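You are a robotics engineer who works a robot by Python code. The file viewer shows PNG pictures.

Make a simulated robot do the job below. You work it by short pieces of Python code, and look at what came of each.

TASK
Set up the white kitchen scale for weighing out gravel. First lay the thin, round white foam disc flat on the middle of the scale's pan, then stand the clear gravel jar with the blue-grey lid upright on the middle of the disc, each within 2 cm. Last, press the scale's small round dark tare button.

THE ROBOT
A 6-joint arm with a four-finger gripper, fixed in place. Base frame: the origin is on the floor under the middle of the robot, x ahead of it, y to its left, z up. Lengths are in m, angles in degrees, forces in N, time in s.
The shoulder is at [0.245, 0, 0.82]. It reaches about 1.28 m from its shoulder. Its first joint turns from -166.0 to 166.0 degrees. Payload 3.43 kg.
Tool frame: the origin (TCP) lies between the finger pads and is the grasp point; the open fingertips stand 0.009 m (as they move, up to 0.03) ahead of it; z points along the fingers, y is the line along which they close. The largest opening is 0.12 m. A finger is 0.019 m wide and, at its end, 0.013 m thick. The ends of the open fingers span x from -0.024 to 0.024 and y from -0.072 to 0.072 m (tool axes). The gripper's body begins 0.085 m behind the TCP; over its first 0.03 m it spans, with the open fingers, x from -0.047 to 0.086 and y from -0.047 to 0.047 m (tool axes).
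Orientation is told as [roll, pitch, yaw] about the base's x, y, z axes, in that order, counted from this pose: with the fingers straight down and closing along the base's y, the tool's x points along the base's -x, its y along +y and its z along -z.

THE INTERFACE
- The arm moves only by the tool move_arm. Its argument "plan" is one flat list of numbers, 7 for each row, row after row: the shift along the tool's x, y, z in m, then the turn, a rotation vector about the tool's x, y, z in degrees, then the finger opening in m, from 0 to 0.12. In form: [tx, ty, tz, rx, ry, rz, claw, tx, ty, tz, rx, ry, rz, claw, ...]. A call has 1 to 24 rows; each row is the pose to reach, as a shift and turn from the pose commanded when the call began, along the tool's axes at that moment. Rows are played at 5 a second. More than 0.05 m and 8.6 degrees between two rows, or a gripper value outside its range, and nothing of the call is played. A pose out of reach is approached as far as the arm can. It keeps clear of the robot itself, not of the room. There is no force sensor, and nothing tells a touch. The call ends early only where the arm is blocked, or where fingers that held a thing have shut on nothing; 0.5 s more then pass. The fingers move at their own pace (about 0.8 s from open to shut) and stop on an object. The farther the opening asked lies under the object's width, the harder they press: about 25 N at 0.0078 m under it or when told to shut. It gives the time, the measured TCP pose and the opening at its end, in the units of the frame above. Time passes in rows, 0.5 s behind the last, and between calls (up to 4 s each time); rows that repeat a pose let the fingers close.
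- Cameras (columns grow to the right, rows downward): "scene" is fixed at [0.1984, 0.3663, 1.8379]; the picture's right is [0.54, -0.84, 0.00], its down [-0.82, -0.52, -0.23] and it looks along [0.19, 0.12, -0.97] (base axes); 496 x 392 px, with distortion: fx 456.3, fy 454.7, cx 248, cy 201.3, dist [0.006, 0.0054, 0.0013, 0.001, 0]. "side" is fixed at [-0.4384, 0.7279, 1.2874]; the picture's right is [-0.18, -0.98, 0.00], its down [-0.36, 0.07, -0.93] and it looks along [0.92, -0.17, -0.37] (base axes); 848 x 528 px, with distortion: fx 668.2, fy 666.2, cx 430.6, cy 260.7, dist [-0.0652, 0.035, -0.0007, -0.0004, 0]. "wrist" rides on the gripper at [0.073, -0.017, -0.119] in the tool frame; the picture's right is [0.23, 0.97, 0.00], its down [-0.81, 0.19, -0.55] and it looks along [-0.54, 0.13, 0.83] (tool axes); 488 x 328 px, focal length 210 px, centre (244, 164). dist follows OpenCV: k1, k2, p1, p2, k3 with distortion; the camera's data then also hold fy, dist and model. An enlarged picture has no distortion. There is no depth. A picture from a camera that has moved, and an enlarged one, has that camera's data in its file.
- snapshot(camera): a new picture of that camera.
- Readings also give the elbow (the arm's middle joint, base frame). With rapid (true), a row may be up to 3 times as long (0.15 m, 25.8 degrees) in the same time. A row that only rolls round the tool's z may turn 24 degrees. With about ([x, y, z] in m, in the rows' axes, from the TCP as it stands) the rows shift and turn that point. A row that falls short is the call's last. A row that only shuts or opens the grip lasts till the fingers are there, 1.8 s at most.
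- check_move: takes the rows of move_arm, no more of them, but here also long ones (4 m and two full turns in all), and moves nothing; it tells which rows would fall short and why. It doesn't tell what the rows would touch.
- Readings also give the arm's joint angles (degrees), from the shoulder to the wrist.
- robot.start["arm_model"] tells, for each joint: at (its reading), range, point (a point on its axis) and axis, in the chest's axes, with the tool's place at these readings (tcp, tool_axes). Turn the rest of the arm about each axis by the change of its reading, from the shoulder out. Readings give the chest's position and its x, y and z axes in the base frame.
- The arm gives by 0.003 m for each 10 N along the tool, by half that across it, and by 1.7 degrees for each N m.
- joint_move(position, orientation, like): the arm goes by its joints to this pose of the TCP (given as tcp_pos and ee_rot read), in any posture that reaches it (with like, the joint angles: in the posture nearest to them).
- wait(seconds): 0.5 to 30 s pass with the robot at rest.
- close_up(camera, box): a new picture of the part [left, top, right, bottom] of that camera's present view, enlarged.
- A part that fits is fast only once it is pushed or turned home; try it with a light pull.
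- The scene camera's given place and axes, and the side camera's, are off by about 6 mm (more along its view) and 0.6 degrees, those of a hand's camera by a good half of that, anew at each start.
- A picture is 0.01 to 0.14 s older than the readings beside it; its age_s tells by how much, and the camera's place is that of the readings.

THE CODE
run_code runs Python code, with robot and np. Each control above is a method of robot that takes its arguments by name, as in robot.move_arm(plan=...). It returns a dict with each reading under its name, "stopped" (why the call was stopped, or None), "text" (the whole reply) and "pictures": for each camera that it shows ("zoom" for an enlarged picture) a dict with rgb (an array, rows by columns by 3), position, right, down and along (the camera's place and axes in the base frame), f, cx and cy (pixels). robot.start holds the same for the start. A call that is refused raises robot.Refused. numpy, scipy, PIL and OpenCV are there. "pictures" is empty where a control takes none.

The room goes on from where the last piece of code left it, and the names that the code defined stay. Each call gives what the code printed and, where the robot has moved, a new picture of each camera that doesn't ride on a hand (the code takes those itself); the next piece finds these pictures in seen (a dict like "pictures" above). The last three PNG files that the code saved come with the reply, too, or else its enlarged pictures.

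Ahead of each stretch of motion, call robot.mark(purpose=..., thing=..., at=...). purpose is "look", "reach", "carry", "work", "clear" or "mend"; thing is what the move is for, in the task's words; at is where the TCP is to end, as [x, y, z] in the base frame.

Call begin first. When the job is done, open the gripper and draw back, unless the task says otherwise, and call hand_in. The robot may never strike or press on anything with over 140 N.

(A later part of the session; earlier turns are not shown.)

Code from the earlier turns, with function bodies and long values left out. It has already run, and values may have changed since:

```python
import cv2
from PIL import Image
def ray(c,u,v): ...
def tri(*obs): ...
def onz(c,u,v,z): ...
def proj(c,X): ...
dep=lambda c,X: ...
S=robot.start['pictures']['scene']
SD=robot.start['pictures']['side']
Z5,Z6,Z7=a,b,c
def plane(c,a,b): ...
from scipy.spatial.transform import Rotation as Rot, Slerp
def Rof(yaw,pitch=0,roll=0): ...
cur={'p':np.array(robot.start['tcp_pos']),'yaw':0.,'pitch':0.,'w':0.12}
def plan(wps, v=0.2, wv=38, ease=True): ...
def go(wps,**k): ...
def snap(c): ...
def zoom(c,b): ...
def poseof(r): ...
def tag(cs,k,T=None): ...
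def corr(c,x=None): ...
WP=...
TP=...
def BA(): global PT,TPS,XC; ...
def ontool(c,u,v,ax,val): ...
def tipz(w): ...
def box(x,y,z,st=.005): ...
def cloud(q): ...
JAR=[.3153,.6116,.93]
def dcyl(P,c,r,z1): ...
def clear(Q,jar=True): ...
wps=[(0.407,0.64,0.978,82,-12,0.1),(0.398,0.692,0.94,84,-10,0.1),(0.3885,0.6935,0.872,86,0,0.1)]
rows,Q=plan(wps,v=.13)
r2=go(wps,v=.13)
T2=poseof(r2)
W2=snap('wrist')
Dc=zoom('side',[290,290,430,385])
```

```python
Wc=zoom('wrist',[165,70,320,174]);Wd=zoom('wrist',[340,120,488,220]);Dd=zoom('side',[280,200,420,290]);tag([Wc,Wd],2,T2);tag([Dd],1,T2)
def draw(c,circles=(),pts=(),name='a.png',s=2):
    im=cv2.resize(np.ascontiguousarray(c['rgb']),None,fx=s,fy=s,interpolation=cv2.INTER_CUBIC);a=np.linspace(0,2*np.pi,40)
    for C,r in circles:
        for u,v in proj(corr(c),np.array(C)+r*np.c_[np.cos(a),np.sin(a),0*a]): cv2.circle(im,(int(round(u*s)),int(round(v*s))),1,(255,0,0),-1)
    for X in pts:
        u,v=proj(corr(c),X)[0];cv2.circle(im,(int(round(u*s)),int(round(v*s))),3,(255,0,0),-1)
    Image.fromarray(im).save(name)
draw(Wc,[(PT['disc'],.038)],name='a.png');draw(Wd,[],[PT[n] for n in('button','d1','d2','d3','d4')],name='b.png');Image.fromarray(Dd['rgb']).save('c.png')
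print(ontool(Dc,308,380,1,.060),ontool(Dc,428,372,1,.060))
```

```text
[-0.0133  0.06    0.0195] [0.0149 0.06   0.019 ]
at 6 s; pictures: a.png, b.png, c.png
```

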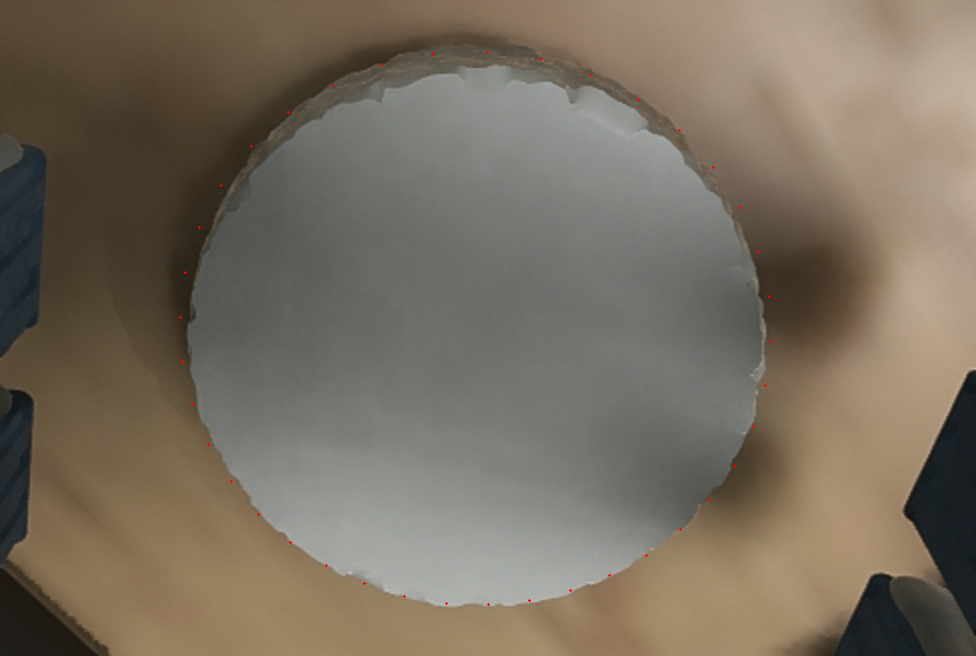

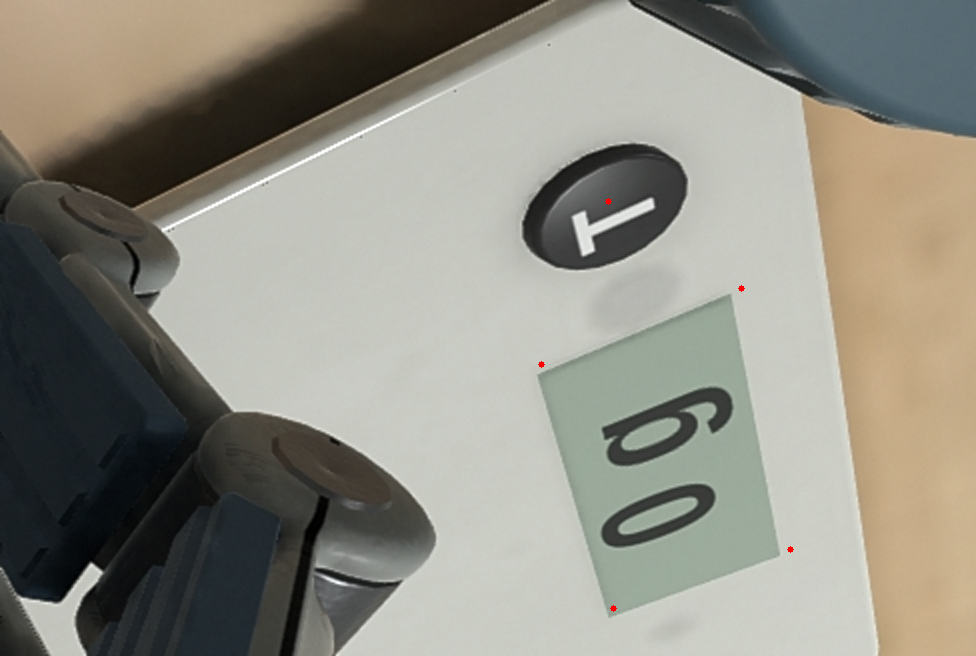

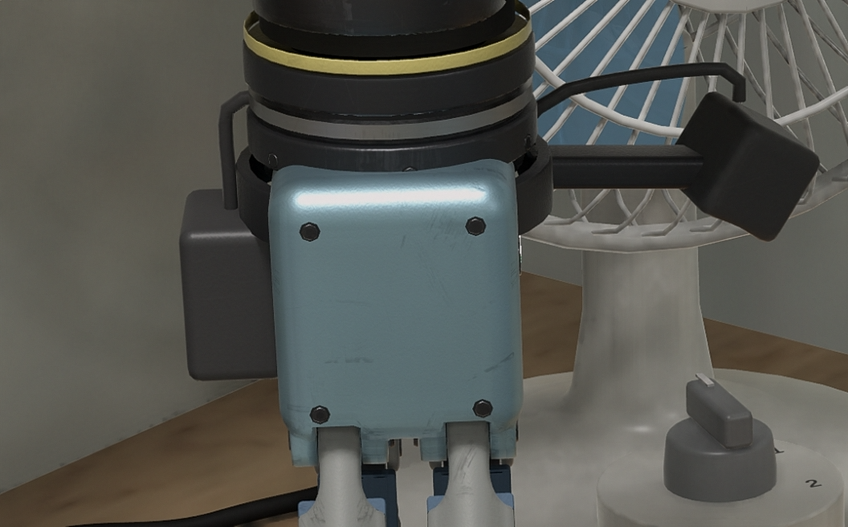

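```python
u,v=proj(corr(Wc),PT['disc'])[0]
WP['disc'].append((Wc,u+.5,v+3,2.5))
WP['button'].append((Wd,305,108,3));WP['d1'].append((Wd,304.5,308.5,2));WP['d2'].append((Wd,269,187,2));WP['d3'].append((Wd,365.5,147,2));WP['d4'].append((Wd,390,278,2))
WP['s5'].append((W2,153.3,200,1));WP['s6'].append((W2,166,226.3,1))
TP[0][2].append((Dd,310,232,4));TP[1][2].append((Dd,476,226,4));TP[2][2].append((Dd,320,414,4));TP[3][2].append((Dd,482,408,4))
BA()
zs=np.mean([PT[n][2] for n in('d1','d2','d3','d4','spot','txt')])
im=Z5['rgb'].astype(int);m=((im.min(2)>140)&(im.max(2)-im.min(2)<22)).astype(np.uint8)
n,lab=cv2.connectedComponents(m);m=(lab==lab[180,240]).astype(np.uint8)
ct=max(cv2.findContours(m,cv2.RETR_EXTERNAL,cv2.CHAIN_APPROX_NONE)[0],key=len)[:,0]
P=np.array([onz(corr(Z5),u,v,zs)[:2] for u,v in ct],np.float32)
rect=cv2.minAreaRect(P*1000);print(zs,rect)
p=onz(corr(Dc),378,405,PT['disc'][2])
for h in(.011,.012,.013,.014):print(h,proj(corr(Dc),p-[0,0,h]))
```

```text
rms 0.4077406221231986 1.7389426068500509
[[-0.0011  0.0007 -0.0009 -0.0008 -0.0076 -0.0046]
 [-0.0038 -0.0024 -0.0054 -0.0035 -0.0015 -0.0018]
 [ 0.001   0.0002  0.0038 -0.0032  0.0031  0.0004]]
[[ 0.0177  0.0423 -0.1386]
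 [ 0.0176  0.042  -0.0964]
 [ 0.0252  0.0308 -0.0876]]
disc [0.388  0.694  0.8294] [0.0007 0.0007 0.0029]
txt [0.3118 0.8493 0.835 ] [0.0011 0.0009 0.0028]
knot [0.4917 0.6942 0.8158] [0.0013 0.001  0.0032]
button [0.2264 0.6855 0.837 ] [0.0008 0.0005 0.0027]
lid [0.3149 0.6121 0.9272] [0.0009 0.0005 0.0027]
d1 [0.1753 0.7538 0.8354] [0.0009 0.0006 0.0027]
d2 [0.2167 0.7116 0.835 ] [0.0008 0.0005 0.0027]
d3 [0.1994 0.6952 0.8352] [0.0008 0.0005 0.0027]
d4 [0.1579 0.7373 0.8354] [0.0009 0.0006 0.0027]
spot [0.2058 0.8103 0.8349] [0.001  0.0007 0.0027]
corner [0.5062 0.2943 0.8168] [0.0026 0.0019 0.0042]
brush [0.5246 0.3205 0.8209] [0.0026 0.0019 0.0041]
sj [0.4883 0.4382 0.8761] [0.0016 0.0012 0.0032]
0.8351552577576294 ((248.12156677246094, 784.8961791992188), (219.6747589111328, 168.87466430664062), 44.868228912353516)
0.011 [[379.7678 443.8326]]
0.012 [[379.9396 447.3488]]
0.013 [[380.1113 450.8623]]
0.014 [[380.2829 454.3728]]
at 6 s; pictures: none, as the robot has not moved
```

```python
def seq(Q):
    Rc=Rof(cur['yaw'],cur['pitch']);rows=[]
    for q in np.array(Q,float):
        rows+=[*(Rc.T@(q[:3]-cur['p'])),*Rot.from_matrix(Rc.T@Rof(q[3],q[4])).as_rotvec(degrees=True),q[5]]
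    r=robot.move_arm(plan=[float(x) for x in rows])
    cur.update(p=q[:3].copy(),yaw=q[3],pitch=q[4],w=q[5])
    print(len(Q),'rows; stopped',r['stopped'],'|',r['text']);return r
robot.mark(purpose='reach',thing='white foam disc',at=[0.388,0.694,0.845])
g=(0.390,0.693,0.8447,86,0)
_,Q=plan([(*g,0.1)],v=.06)
r3=seq([*Q,(*g,0.069)]);T3=poseof(r3)
De=zoom('side',[290,290,430,385]);W3=snap('wrist');tag([De],1,T3);tag([W3],2,T3)
Image.fromarray(W3['rgb']).resize((976,656),Image.LANCZOS).save('w.png');Image.fromarray(De['rgb']).save('b.png')
```

```text
4 rows; stopped None | time_s: 7.9
tcp_pos: [0.3889, 0.6931, 0.8476]
ee_rot: [0.1, -0.1, 86.1]
width: 0.0732
joint angles: [-79.4, 23.9, 0.0, 114.1, -0.6, 89.7, -6.8]
elbow: [0.2816, 0.1994, 1.277]
joints allow a turn about the tool's z of: [180.0, -160.0]
chest position: [0.2566, -0.0004, 0.8164]
chest axes: [[0.9999, -0.0001, -0.0132], [0.0001, 1.0, 0.0], [0.0132, 0.0, 0.9999]]
at 8 s; pictures: scene, side, w.png, b.png
```

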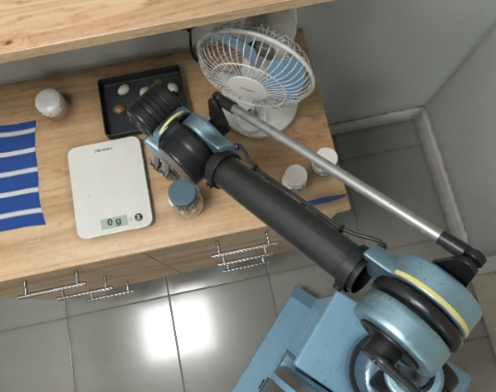

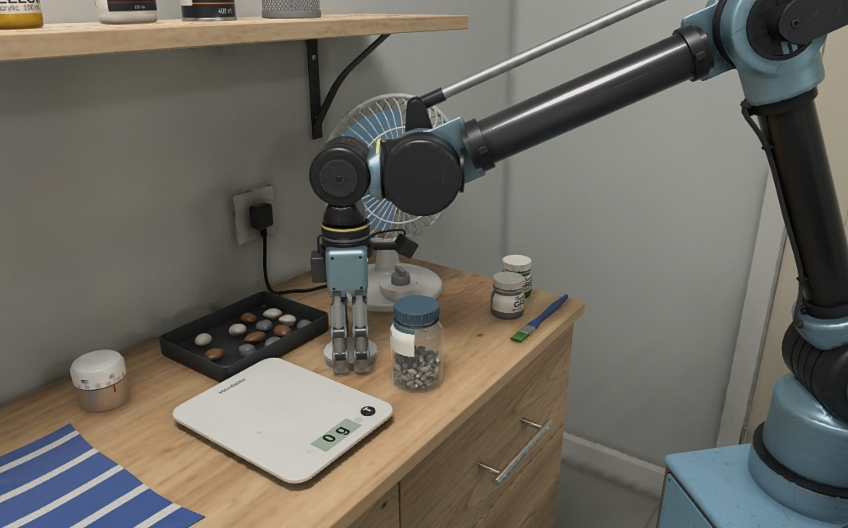

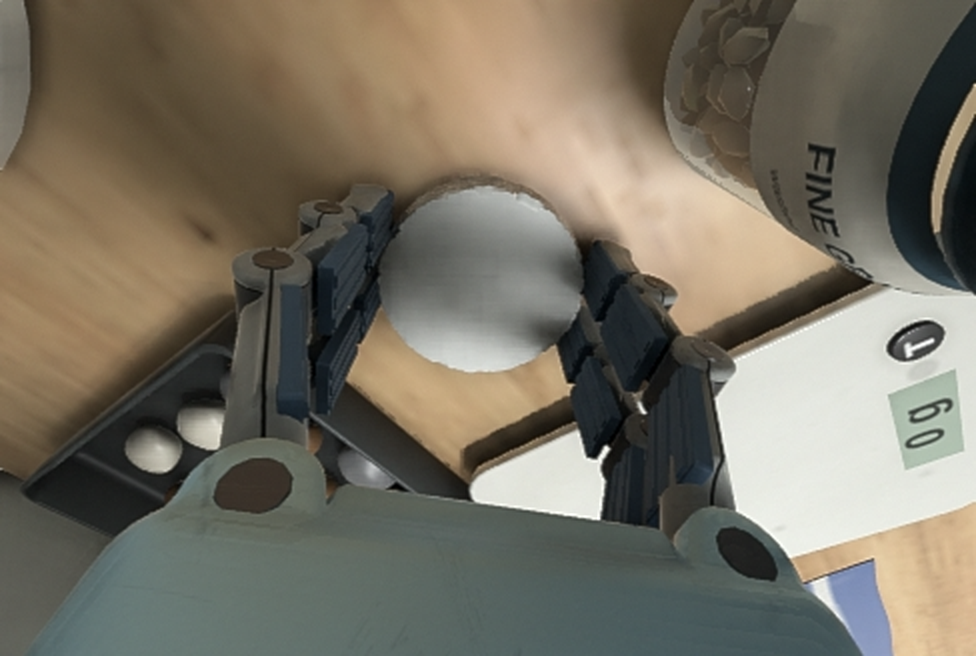

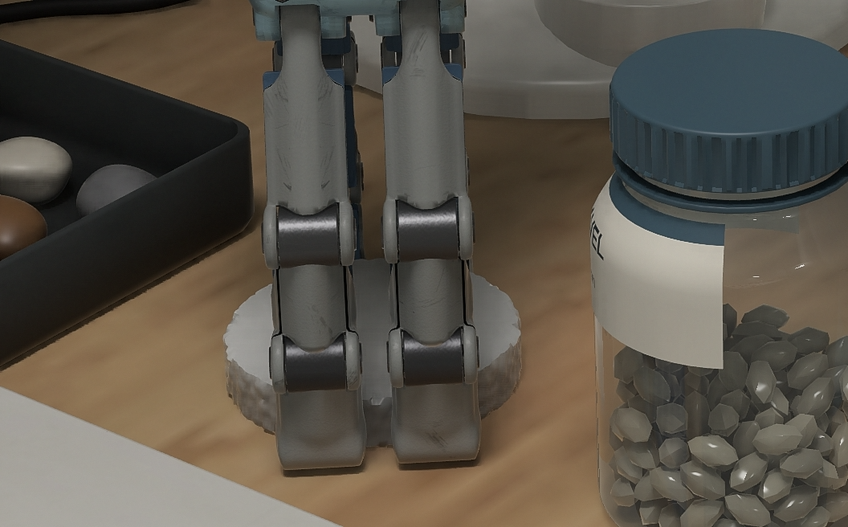

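```python
SC=np.array([.2481,.7849]);TG=SC+.007*np.array([.709,.705])
robot.mark(purpose='carry',thing='white foam disc',at=[float(TG[0]),float(TG[1]),0.866])
r4=go([(0.386,0.696,0.885,86,0,0.069),(0.32,0.742,0.9,87,0,0.069),(TG[0]+.001,TG[1],0.88,88,0,0.069)],v=.13);T4=poseof(r4)
Df=zoom('side',[165,330,405,490]);W4=snap('wrist');tag([Df],1,T4);tag([W4],2,T4)
C=np.r_[T4[0][:2],T4[0][2]-.0182]
draw(W4,[(C,.0375)],name='w.png');draw(Df,[(C,.0375),(np.r_[TG,zs],.0375)],name='b.png',s=1)
```

```text
8 rows; stopped None | time_s: 10.1
tcp_pos: [0.252, 0.7893, 0.8834]
ee_rot: [-0.1, -0.1, 87.8]
width: 0.0725
joint angles: [-90.6, 31.7, 0.0, 105.0, -0.9, 89.9, 2.8]
elbow: [0.2426, 0.2603, 1.2482]
joints allow a turn about the tool's z of: [170.0, -170.0]
chest position: [0.2566, -0.0003, 0.8164]
chest axes: [[0.9999, -0.0001, -0.0132], [0.0001, 1.0, -0.0001], [0.0132, 0.0001, 0.9999]]
at 10 s; pictures: scene, side, w.png, b.png
```

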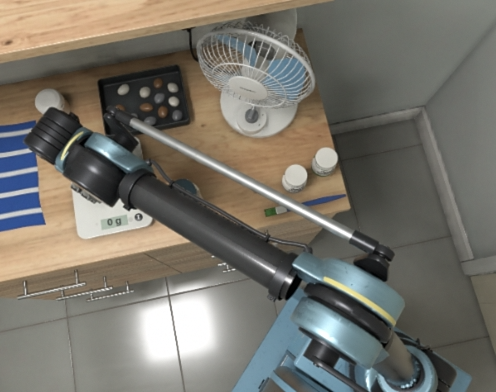

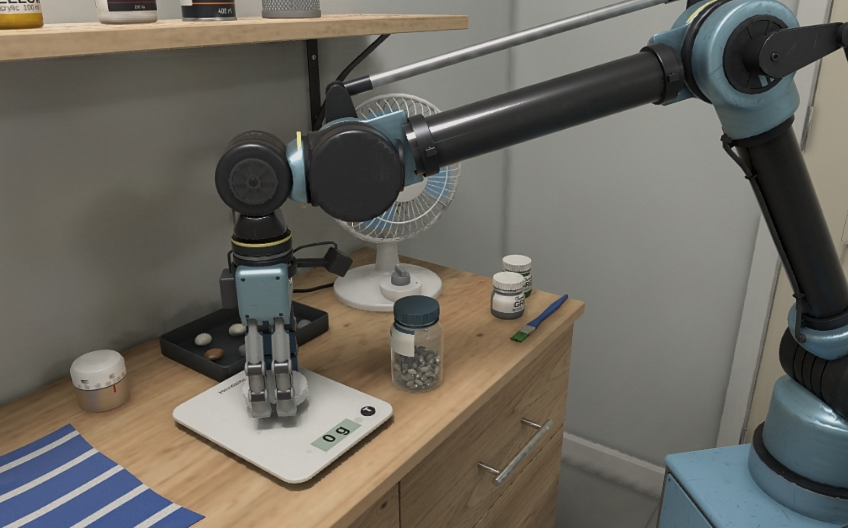

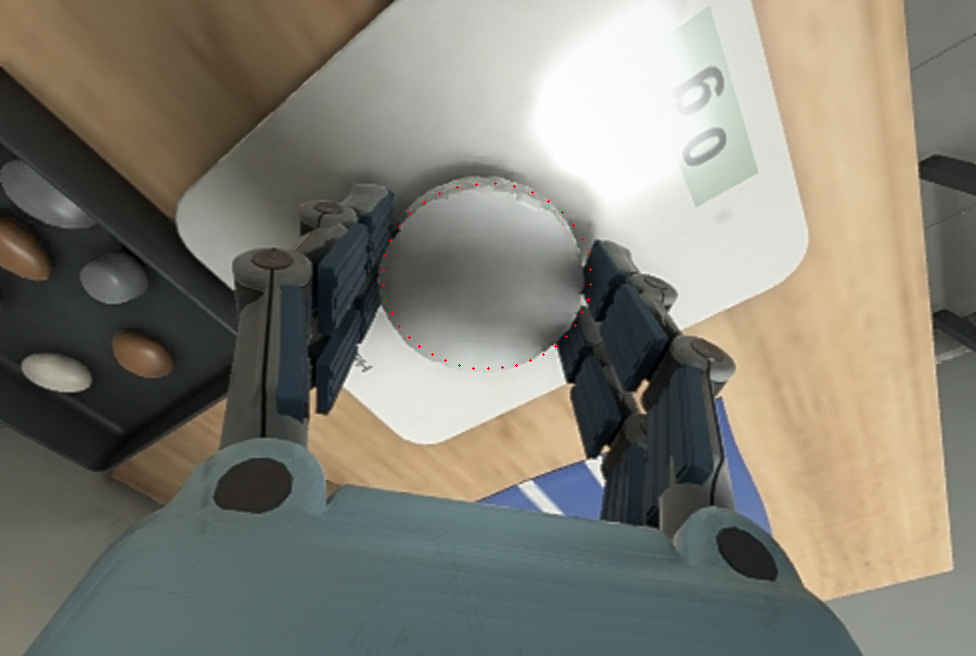

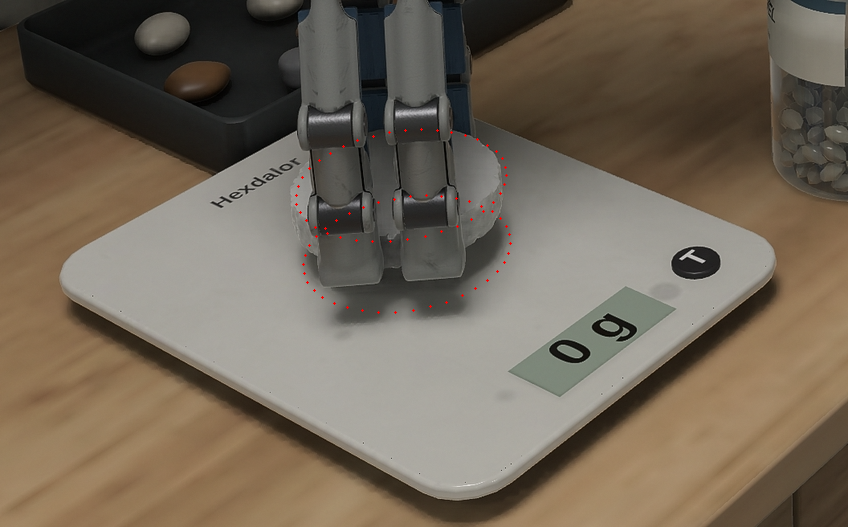

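```python
g=(TG[0]+.002,TG[1]-.001,0.8635,88,0)
robot.mark(purpose='carry',thing='white foam disc',at=[float(TG[0]),float(TG[1]),0.866])
r=go([(*g,0.069)],v=.04)
Image.fromarray(zoom('side',[200,350,400,475])['rgb']).save('a.png')
robot.mark(purpose='clear',thing='white foam disc',at=[0.258,0.785,0.9])
r=seq([(*g,0.1),(g[0],g[1],0.878,88,0,0.102),(g[0]+.004,g[1]-.005,0.9,88,0,0.105)])
Image.fromarray(zoom('side',[200,350,400,475])['rgb']).save('b.png')
wps=[(0.305,0.70,0.915,93,0,0.112),(0.3152,0.6118,0.89,93,0,0.112)]
JAR=[.3149,.6121,.928]
clear(plan(wps,v=.14)[1])
```

```text
3 rows; stopped None | time_s: 11.0
tcp_pos: [0.2537, 0.7881, 0.8653]
ee_rot: [-0.1, -0.1, 87.8]
width: 0.0725
joint angles: [-90.5, 32.2, 0.0, 107.0, -0.9, 89.9, 2.7]
elbow: [0.244, 0.2616, 1.242]
joints allow a turn about the tool's z of: [170.0, -170.0]
chest position: [0.2566, -0.0003, 0.8164]
chest axes: [[0.9999, -0.0001, -0.0132], [0.0001, 1.0, -0.0001], [0.0132, 0.0001, 0.9999]]
3 rows; stopped None | time_s: 12.7
tcp_pos: [0.258, 0.783, 0.9034]
ee_rot: [0.0, 0.0, 87.8]
width: 0.1053
joint angles: [-90.2, 30.4, 0.0, 103.1, -0.8, 89.8, 2.4]
elbow: [0.2417, 0.2518, 1.2513]
joints allow a turn about the tool's z of: [170.0, -170.0]
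chest position: [0.2566, -0.0003, 0.8164]
chest axes: [[0.9999, -0.0001, -0.0132], [0.0001, 1.0, -0.0001], [0.0132, 0.0001, 0.9999]]
[ 0.272  0.768  0.906 89.503  0.     0.107] shelf 0.046 fan 0.156 {'fing': 0.094, 'body': 0.109, 'cam': 0.091}
[ 0.287  0.745  0.912 91.338  0.     0.11 ] shelf 0.051 fan 0.142 {'fing': 0.076, 'body': 0.095, 'cam': 0.094}
[ 0.3    0.717  0.915 92.739  0.     0.112] shelf 0.062 fan 0.125 {'fing': 0.057, 'body': 0.079, 'cam': 0.097}
[ 0.307  0.687  0.914 93.     0.     0.112] shelf 0.072 fan 0.119 {'fing': 0.037, 'body': 0.067, 'cam': 0.096}
[ 0.312  0.657  0.908 93.     0.     0.112] shelf 0.089 fan 0.117 {'fing': 0.024, 'body': 0.06, 'cam': 0.09}
[ 0.315  0.631  0.899 93.     0.     0.112] shelf 0.107 fan 0.119 {'fing': 0.02, 'body': 0.051, 'cam': 0.081}
[ 0.315  0.612  0.89  93.     0.     0.112] shelf 0.123 fan 0.123 {'fing': 0.021, 'body': 0.042, 'cam': 0.072}
at 13 s; pictures: scene, side, a.png, b.png
```

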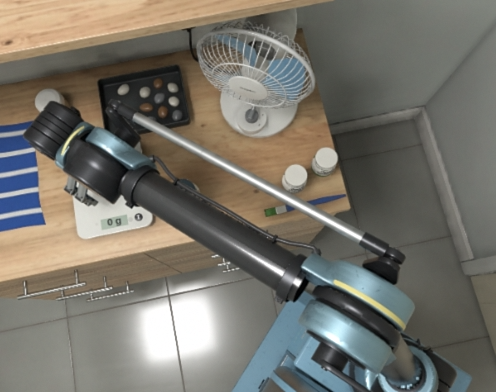

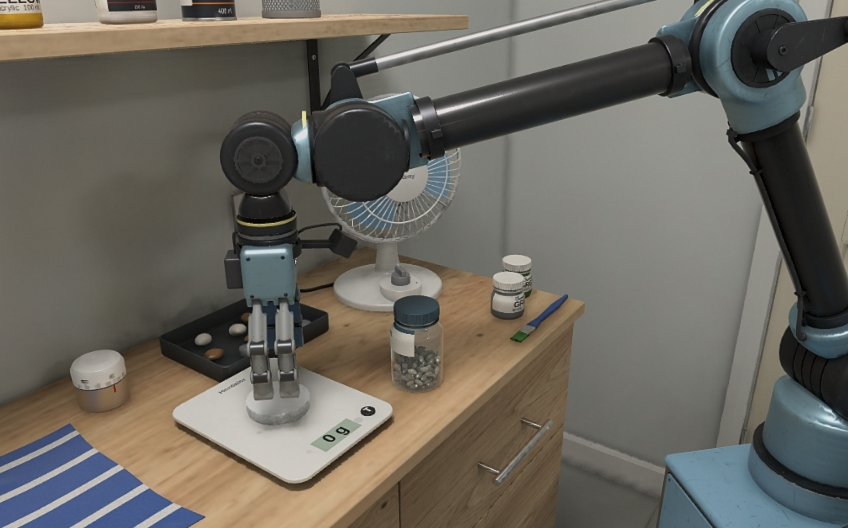

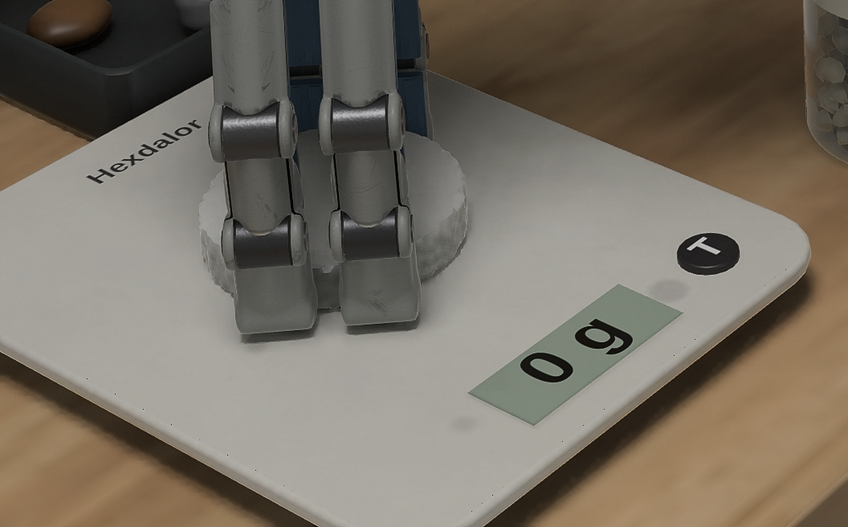

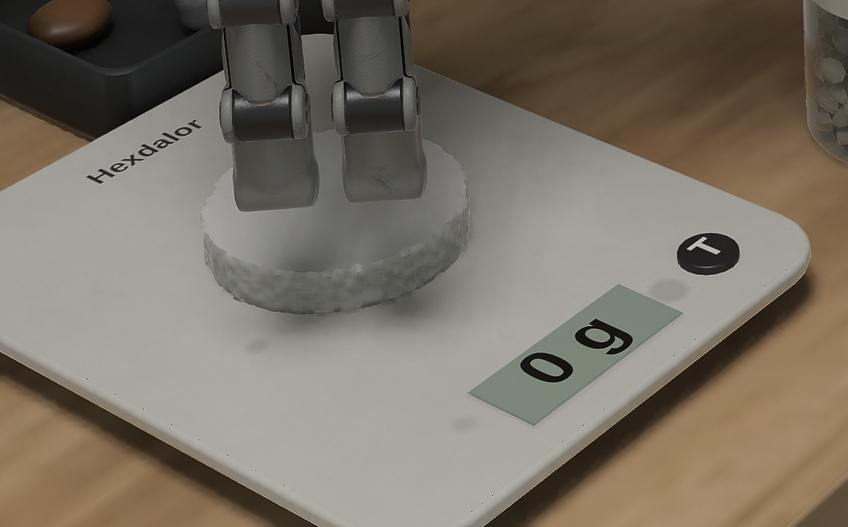

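```python
W5=snap('wrist');tag([W5],2,poseof(r))
robot.mark(purpose='reach',thing='clear gravel jar with the blue-grey lid',at=[0.315,0.612,0.891])
r5=go([(0.305,0.70,0.91,92,0,0.112),(0.3152,0.6118,0.888,92,0,0.108)],v=.14);T5=poseof(r5)
W6=snap('wrist');Dg=zoom('side',[220,270,470,440]);Sc=zoom('scene',[55,128,175,248]);tag([W6],2,T5);tag([Dg],1,T5);tag([Sc],0,T5)
DC=np.r_[TG,zs+.013]
draw(W6,[(PT['lid'],.029)],name='w.png');draw(Dg,[(DC,.0375),(PT['lid'],.029),(np.r_[PT['lid'][:2],.82],.033)],name='b.png',s=1);draw(Sc,[(DC,.0375)],name='a.png')
```

```text
7 rows; stopped None | time_s: 14.7
tcp_pos: [0.3151, 0.6118, 0.89]
ee_rot: [0.1, -0.3, 92.0]
width: 0.1073
joint angles: [-84.9, 12.2, 0.0, 112.5, -0.6, 89.7, -7.2]
elbow: [0.2537, 0.105, 1.306]
joints allow a turn about the tool's z of: [180.0, -160.0]
chest position: [0.2566, -0.0003, 0.8164]
chest axes: [[0.9999, -0.0001, -0.0132], [0.0001, 1.0, -0.0001], [0.0132, 0.0001, 0.9999]]
at 15 s; pictures: scene, side, w.png, b.png, a.png
```

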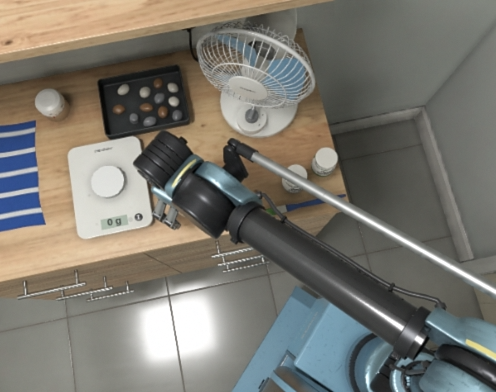

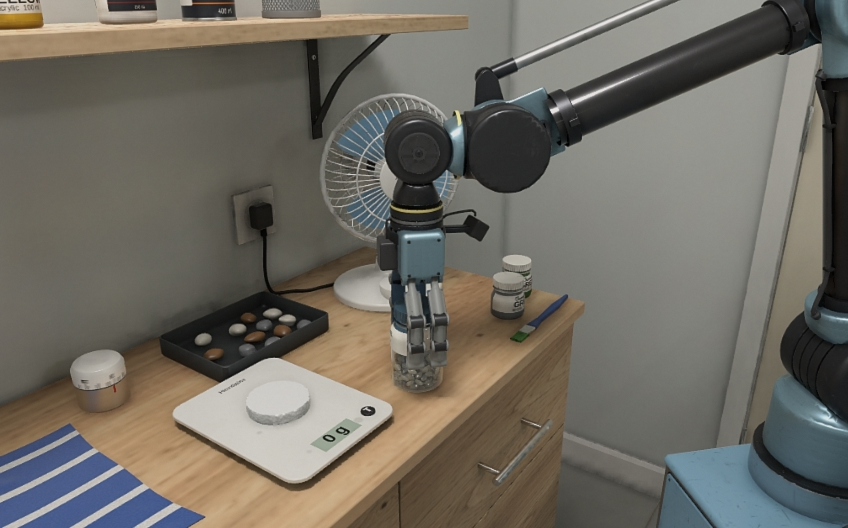

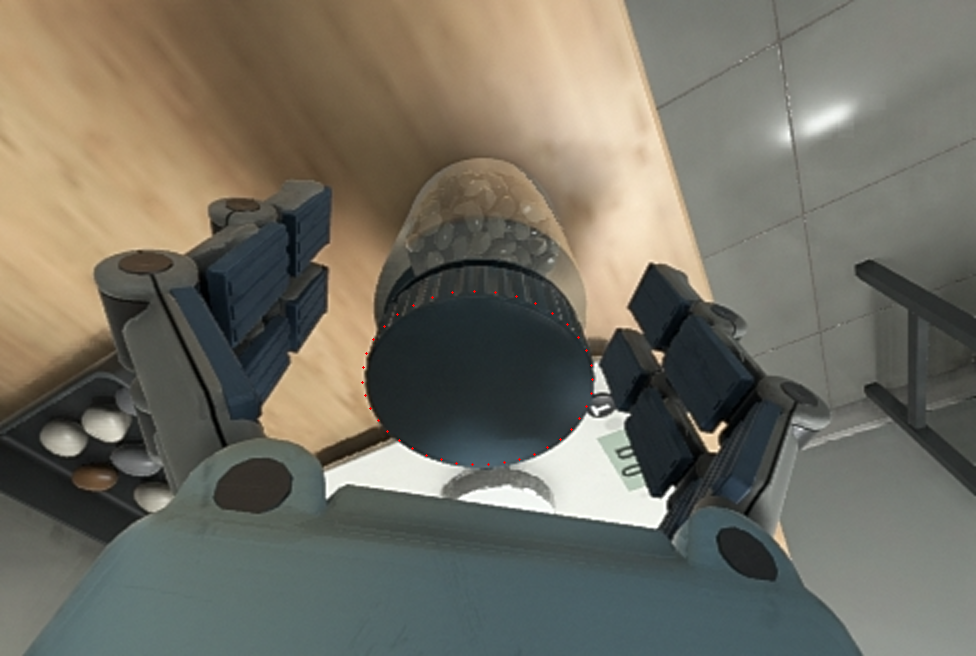

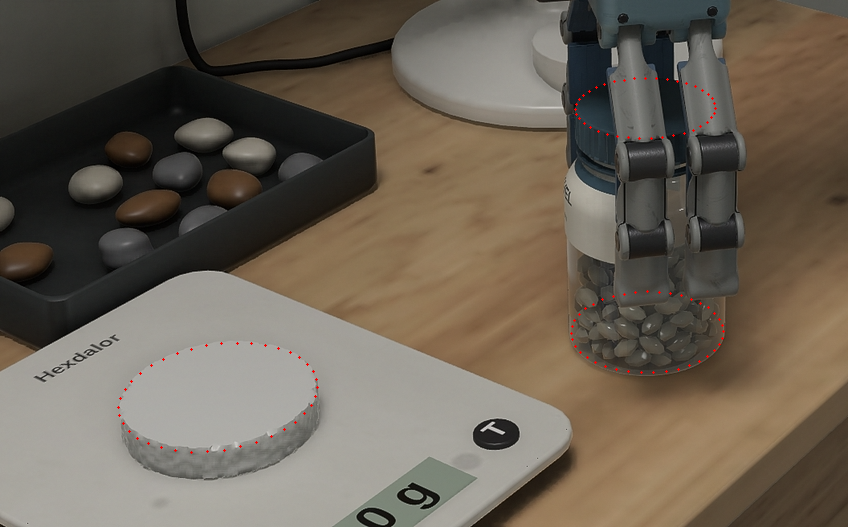

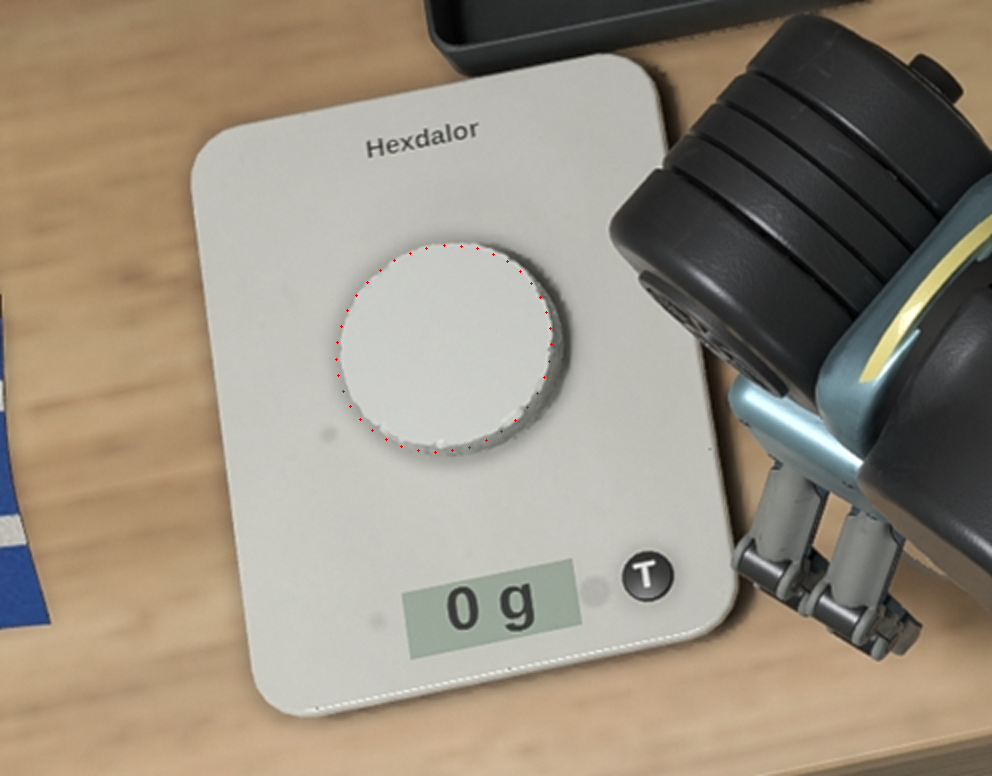

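```python
print('rod end rel wrist',tri((corr(S),233,144),(corr(SD),486,73))[0]-(T5[0]+[0,0,.243]))
robot.mark(purpose='reach',thing='clear gravel jar with the blue-grey lid',at=[0.315,0.612,0.89])
r6=seq([(0.3152,0.6118,0.888,92,0,0.058)]);T6=poseof(r6)
W7=snap('wrist');tag([W7],2,T6);draw(W7,[(PT['lid'],.029)],name='w.png')
Image.fromarray(zoom('side',[330,280,510,400])['rgb']).save('b.png')
JT=TG+[.001,0]
wps=[(0.313,0.618,0.925,92,0,0.058),(0.287,0.695,0.938,91,0,0.058),(JT[0]+.001,JT[1],0.933,90,0,0.058)]
clear(plan(wps,v=.12)[1],jar=False)
```

```text
rod end rel wrist [ 0.064  -0.0972  0.0726]
1 rows; stopped None | time_s: 15.7
tcp_pos: [0.3149, 0.6117, 0.89]
ee_rot: [0.2, -0.2, 92.0]
width: 0.0655
joint angles: [-84.9, 12.2, 0.0, 112.5, -0.6, 89.7, -7.2]
elbow: [0.2537, 0.105, 1.306]
joints allow a turn about the tool's z of: [180.0, -160.0]
chest position: [0.2566, -0.0003, 0.8163]
chest axes: [[0.9999, -0.0001, -0.0133], [0.0001, 1.0, -0.0001], [0.0133, 0.0001, 0.9999]]
[ 0.315  0.613  0.906 92.     0.     0.058] shelf 0.112 fan 0.145 
[ 0.313  0.617  0.924 92.     0.     0.058] shelf 0.101 fan 0.149 
[ 0.309  0.629  0.93  91.891  0.     0.058] shelf 0.093 fan 0.150 
[ 0.301  0.655  0.935 91.542  0.     0.058] shelf 0.081 fan 0.153 
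[ 0.29   0.685  0.938 91.123  0.     0.058] shelf 0.068 fan 0.158 
[ 0.282  0.711  0.938 90.816  0.     0.058] shelf 0.058 fan 0.162 
[ 0.273  0.735  0.938 90.549  0.     0.058] shelf 0.049 fan 0.168 
[ 0.266  0.757  0.937 90.319  0.     0.058] shelf 0.043 fan 0.173 
[ 0.26   0.776  0.935 90.134  0.     0.058] shelf 0.038 fan 0.179 
[ 0.255  0.79   0.933 90.     0.     0.058] shelf 0.036 fan 0.184
at 16 s; pictures: scene, side, w.png, b.png
```

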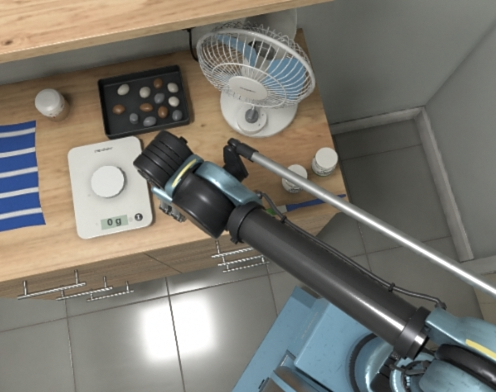

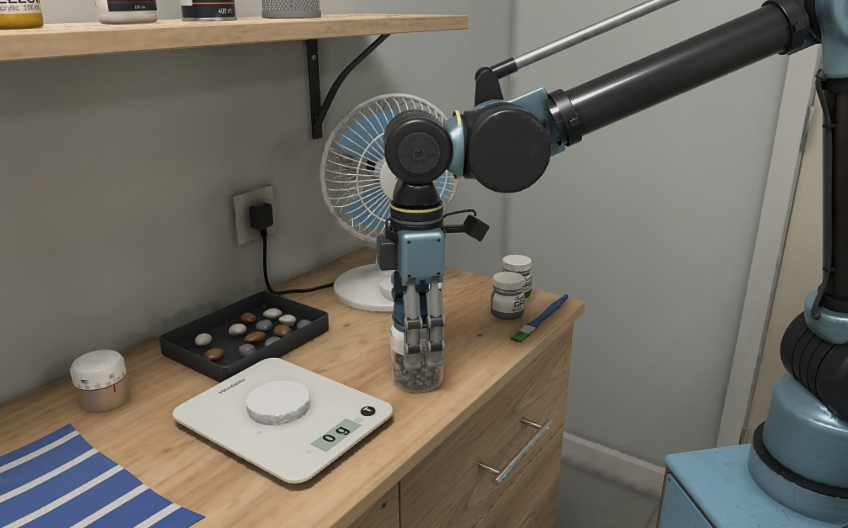

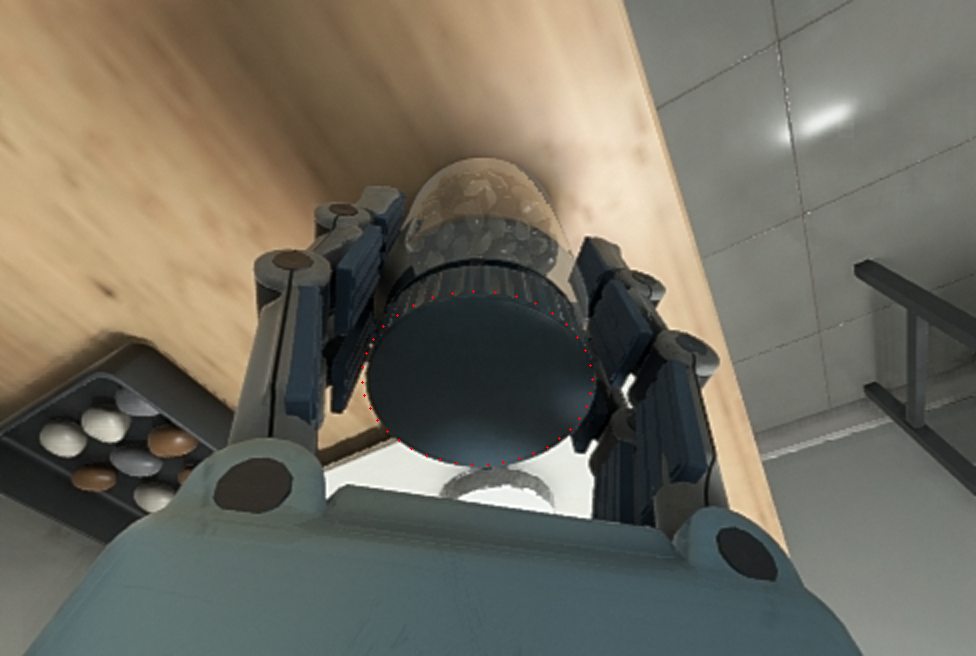

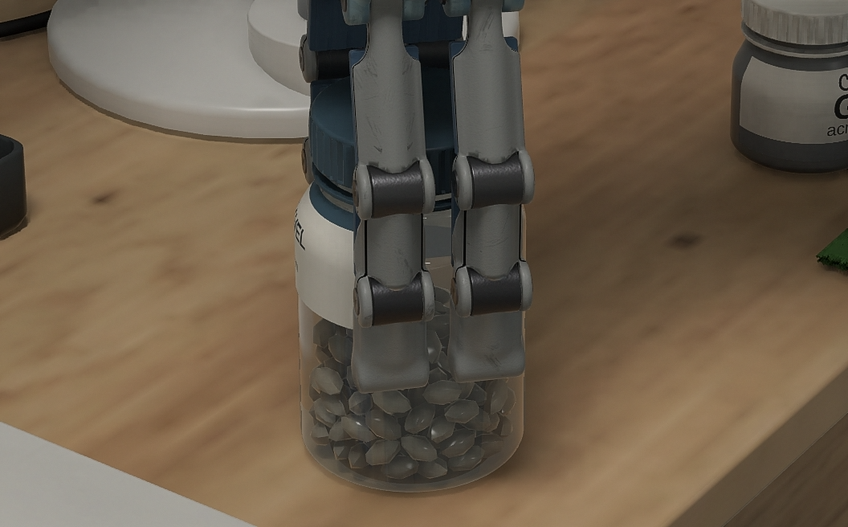

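```python
robot.mark(purpose='carry',thing='clear gravel jar with the blue-grey lid',at=[float(JT[0]),float(JT[1]),0.922])
wps=[(0.313,0.618,0.927,91,0,0.058),(0.287,0.695,0.941,85,0,0.058),(JT[0]+.0015,JT[1],0.935,78,0,0.058)]
r7=go(wps,v=.12);T7=poseof(r7)
W8=snap('wrist');Dh=zoom('side',[190,320,390,445]);tag([W8],2,T7);tag([Dh],1,T7)
p=T7[0];DC=np.r_[JT,zs+.013]
draw(W8,[(p+[0,0,.0372],.029),(DC,.0375)],name='w.png');draw(Dh,[(DC,.0375),(p-[0,0,.07],.033)],name='b.png',s=1)
```

```text
10 rows; stopped None | time_s: 18.1
tcp_pos: [0.254, 0.7901, 0.9368]
ee_rot: [0.0, 0.0, 78.2]
width: 0.0655
joint angles: [-90.4, 30.5, 0.0, 98.5, -0.8, 90.0, 12.3]
elbow: [0.2402, 0.2521, 1.2485]
joints allow a turn about the tool's z of: [160.0, -180.0]
chest position: [0.2566, -0.0003, 0.8164]
chest axes: [[0.9999, 0.0, -0.0132], [0.0, 1.0, -0.0002], [0.0132, 0.0002, 0.9999]]
at 18 s; pictures: scene, side, w.png, b.png
```

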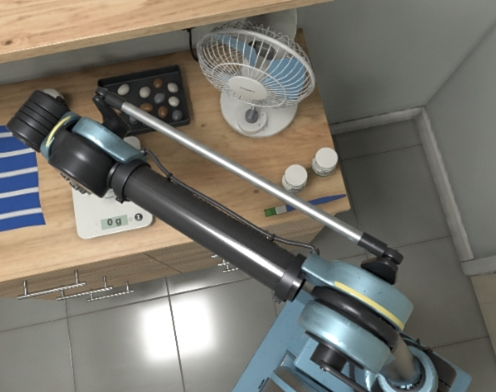

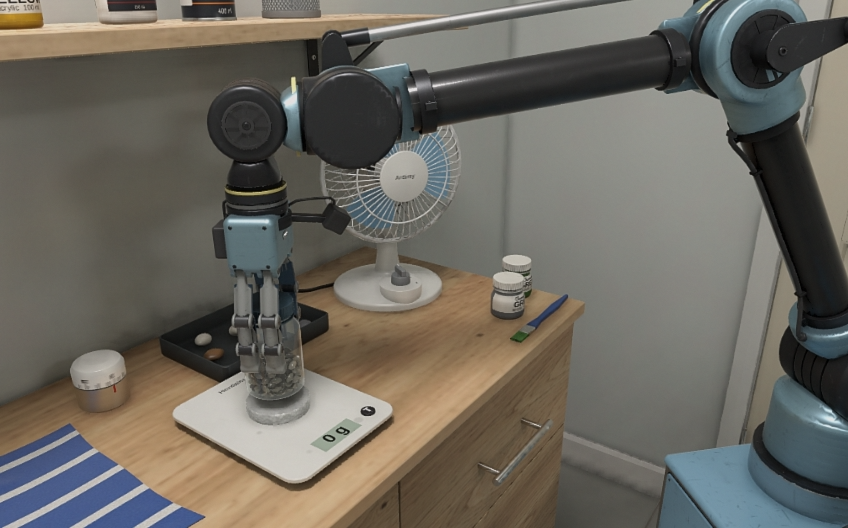

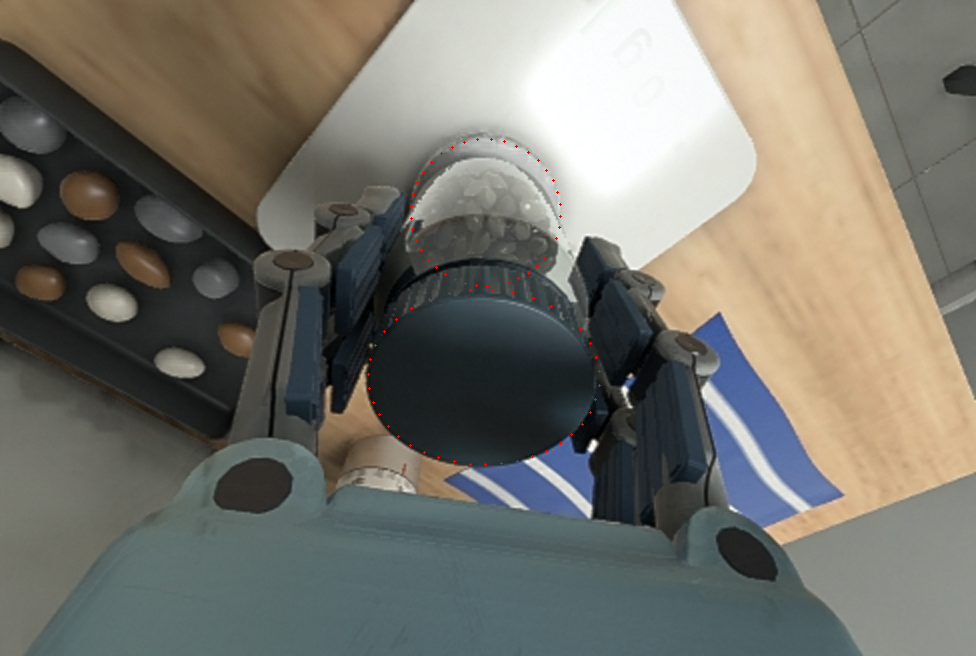

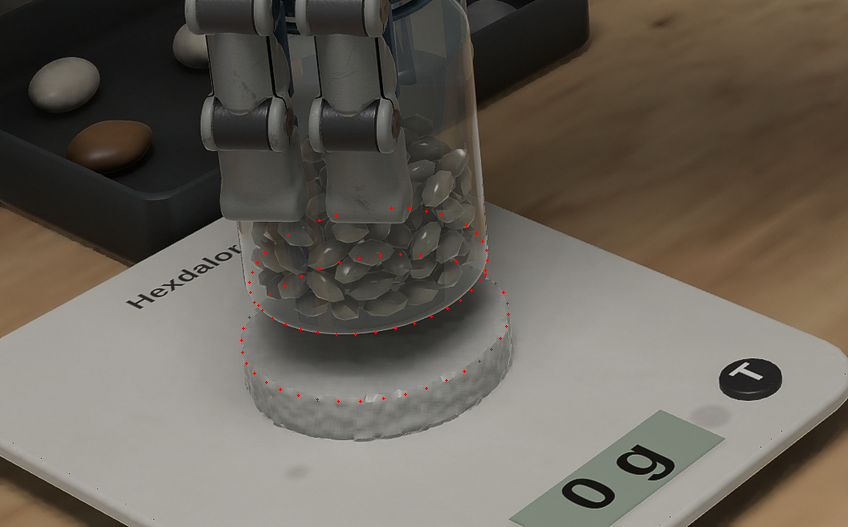

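```python
g=(JT[0]+.0015,JT[1]-.0005,0.9192,78,0)
robot.mark(purpose='carry',thing='clear gravel jar with the blue-grey lid',at=[float(JT[0]),float(JT[1]),0.922])
r8=go([(*g,0.058)],v=.035);T8=poseof(r8)
Di=zoom('side',[200,335,400,460]);tag([Di],1,T8);draw(Di,[(DC,.0375),(DC,.031)],name='b.png',s=1)
```

```text
3 rows; stopped None | time_s: 19.2
tcp_pos: [0.255, 0.7891, 0.9224]
ee_rot: [0.0, -0.1, 78.2]
width: 0.0655
joint angles: [-90.4, 30.8, 0.0, 100.3, -0.8, 89.9, 12.3]
elbow: [0.2428, 0.2544, 1.2487]
joints allow a turn about the tool's z of: [160.0, -180.0]
chest position: [0.2566, -0.0003, 0.8164]
chest axes: [[0.9999, 0.0, -0.0132], [0.0, 1.0, -0.0001], [0.0132, 0.0001, 0.9999]]
at 19 s; pictures: scene, side, b.png
```

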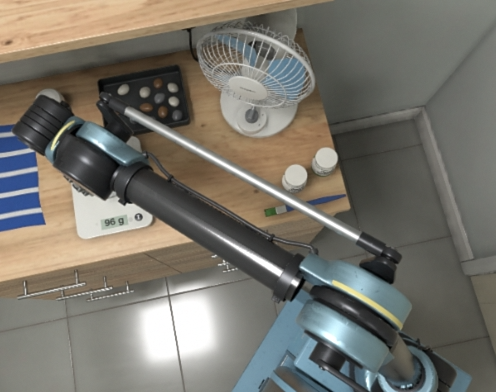

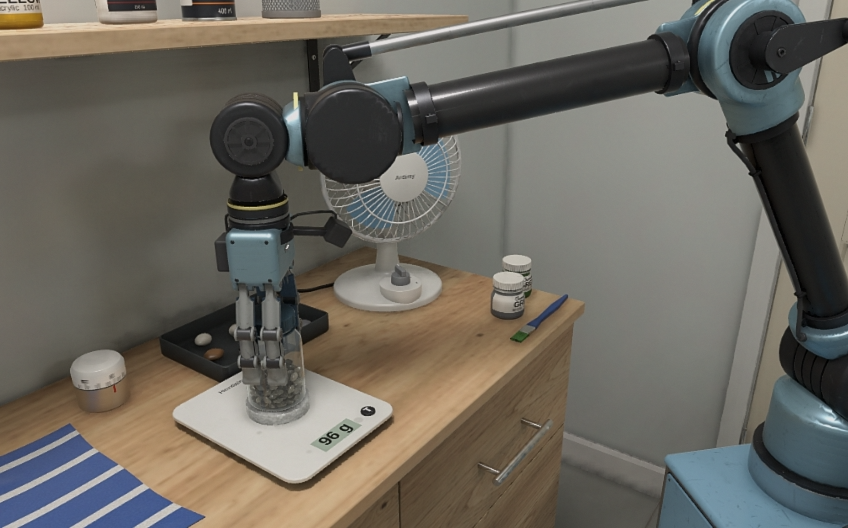

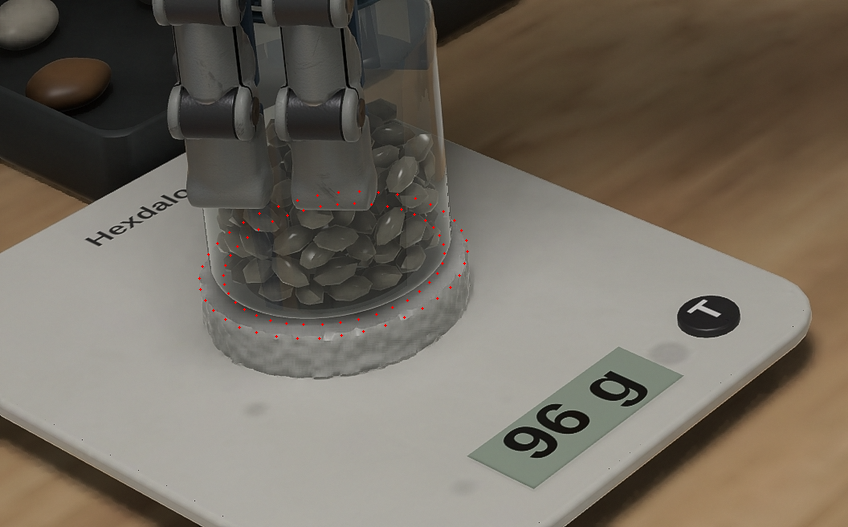

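```python
JAR=[JT[0],JT[1],.96]
BT=np.array([.2264,.6855,.838]);Rb=Rof(78,-10);PB=BT-Rb@[.0195,0,tipz(0)];print(PB)
f=np.array([np.cos(np.radians(78)),np.sin(np.radians(78))])
a=np.array(g[:2])-.075*f
robot.mark(purpose='clear',thing='clear gravel jar with the blue-grey lid',at=[float(a[0]),float(a[1]),0.925])
Q=[(*g,0.104),(*(np.array(g[:2])-.018*f),.921,78,-1,.104),(*(np.array(g[:2])-.047*f),.923,78,-3,.104),(*a,.922,78,-5,.104)]
clear(Q)
r9=seq(Q)
Image.fromarray(zoom('side',[180,280,420,460])['rgb']).save('b.png')
wps=[(PB[0],PB[1]-.002,.906,78,-8,0.06),(PB[0],PB[1],PB[2]+.012,78,-10,0)]
clear(plan(wps,v=.05)[1])
```

```text
[0.2294 0.6998 0.8675]
[ 0.256  0.789  0.919 78.     0.     0.104] shelf 0.037 fan 0.177 {'fing': 0.015, 'body': 0.039, 'cam': 0.069}
[ 0.252  0.772  0.921 78.    -1.     0.104] shelf 0.054 fan 0.179 {'fing': 0.015, 'body': 0.041, 'cam': 0.072}
[ 0.246  0.743  0.923 78.    -3.     0.104] shelf 0.078 fan 0.185 {'fing': 0.02, 'body': 0.044, 'cam': 0.086}
[ 0.24   0.716  0.922 78.    -5.     0.104] shelf 0.104 fan 0.187 {'fing': 0.035, 'body': 0.048, 'cam': 0.105}
4 rows; stopped None | time_s: 21.0
tcp_pos: [0.2384, 0.7159, 0.9252]
ee_rot: [0.1, -5.0, 78.1]
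width: 0.1038
joint angles: [-92.1, 19.9, 0.0, 105.5, -1.8, 85.1, 14.0]
elbow: [0.2395, 0.1708, 1.2868]
joints allow a turn about the tool's z of: [160.0, -180.0]
chest position: [0.2566, -0.0003, 0.8164]
chest axes: [[0.9999, 0.0, -0.0132], [0.0, 1.0, -0.0001], [0.0132, 0.0001, 0.9999]]
[ 0.236  0.709  0.919 78.    -5.852  0.094] shelf 0.115 fan 0.196 {'fing': 0.037, 'body': 0.05, 'cam': 0.11}
[ 0.232  0.701  0.913 78.    -6.941  0.079] shelf 0.129 fan 0.202 {'fing': 0.038, 'body': 0.052, 'cam': 0.115}
[ 0.229  0.698  0.906 78.    -8.007  0.06 ] shelf 0.139 fan 0.203 {'fing': 0.036, 'body': 0.048, 'cam': 0.117}
[ 0.229  0.698  0.897 78.    -8.911  0.038] shelf 0.146 fan 0.203 {'fing': 0.032, 'body': 0.042, 'cam': 0.114}
[ 0.229  0.699  0.887 78.    -9.592  0.016] shelf 0.151 fan 0.202 {'fing': 0.03, 'body': 0.035, 'cam': 0.112}
[  0.229   0.7     0.879  78.    -10.     -0.   ] shelf 0.153 fan 0.201 {'fing': 0.029, 'body': 0.03, 'cam': 0.109}
at 21 s; pictures: scene, side, b.png
```

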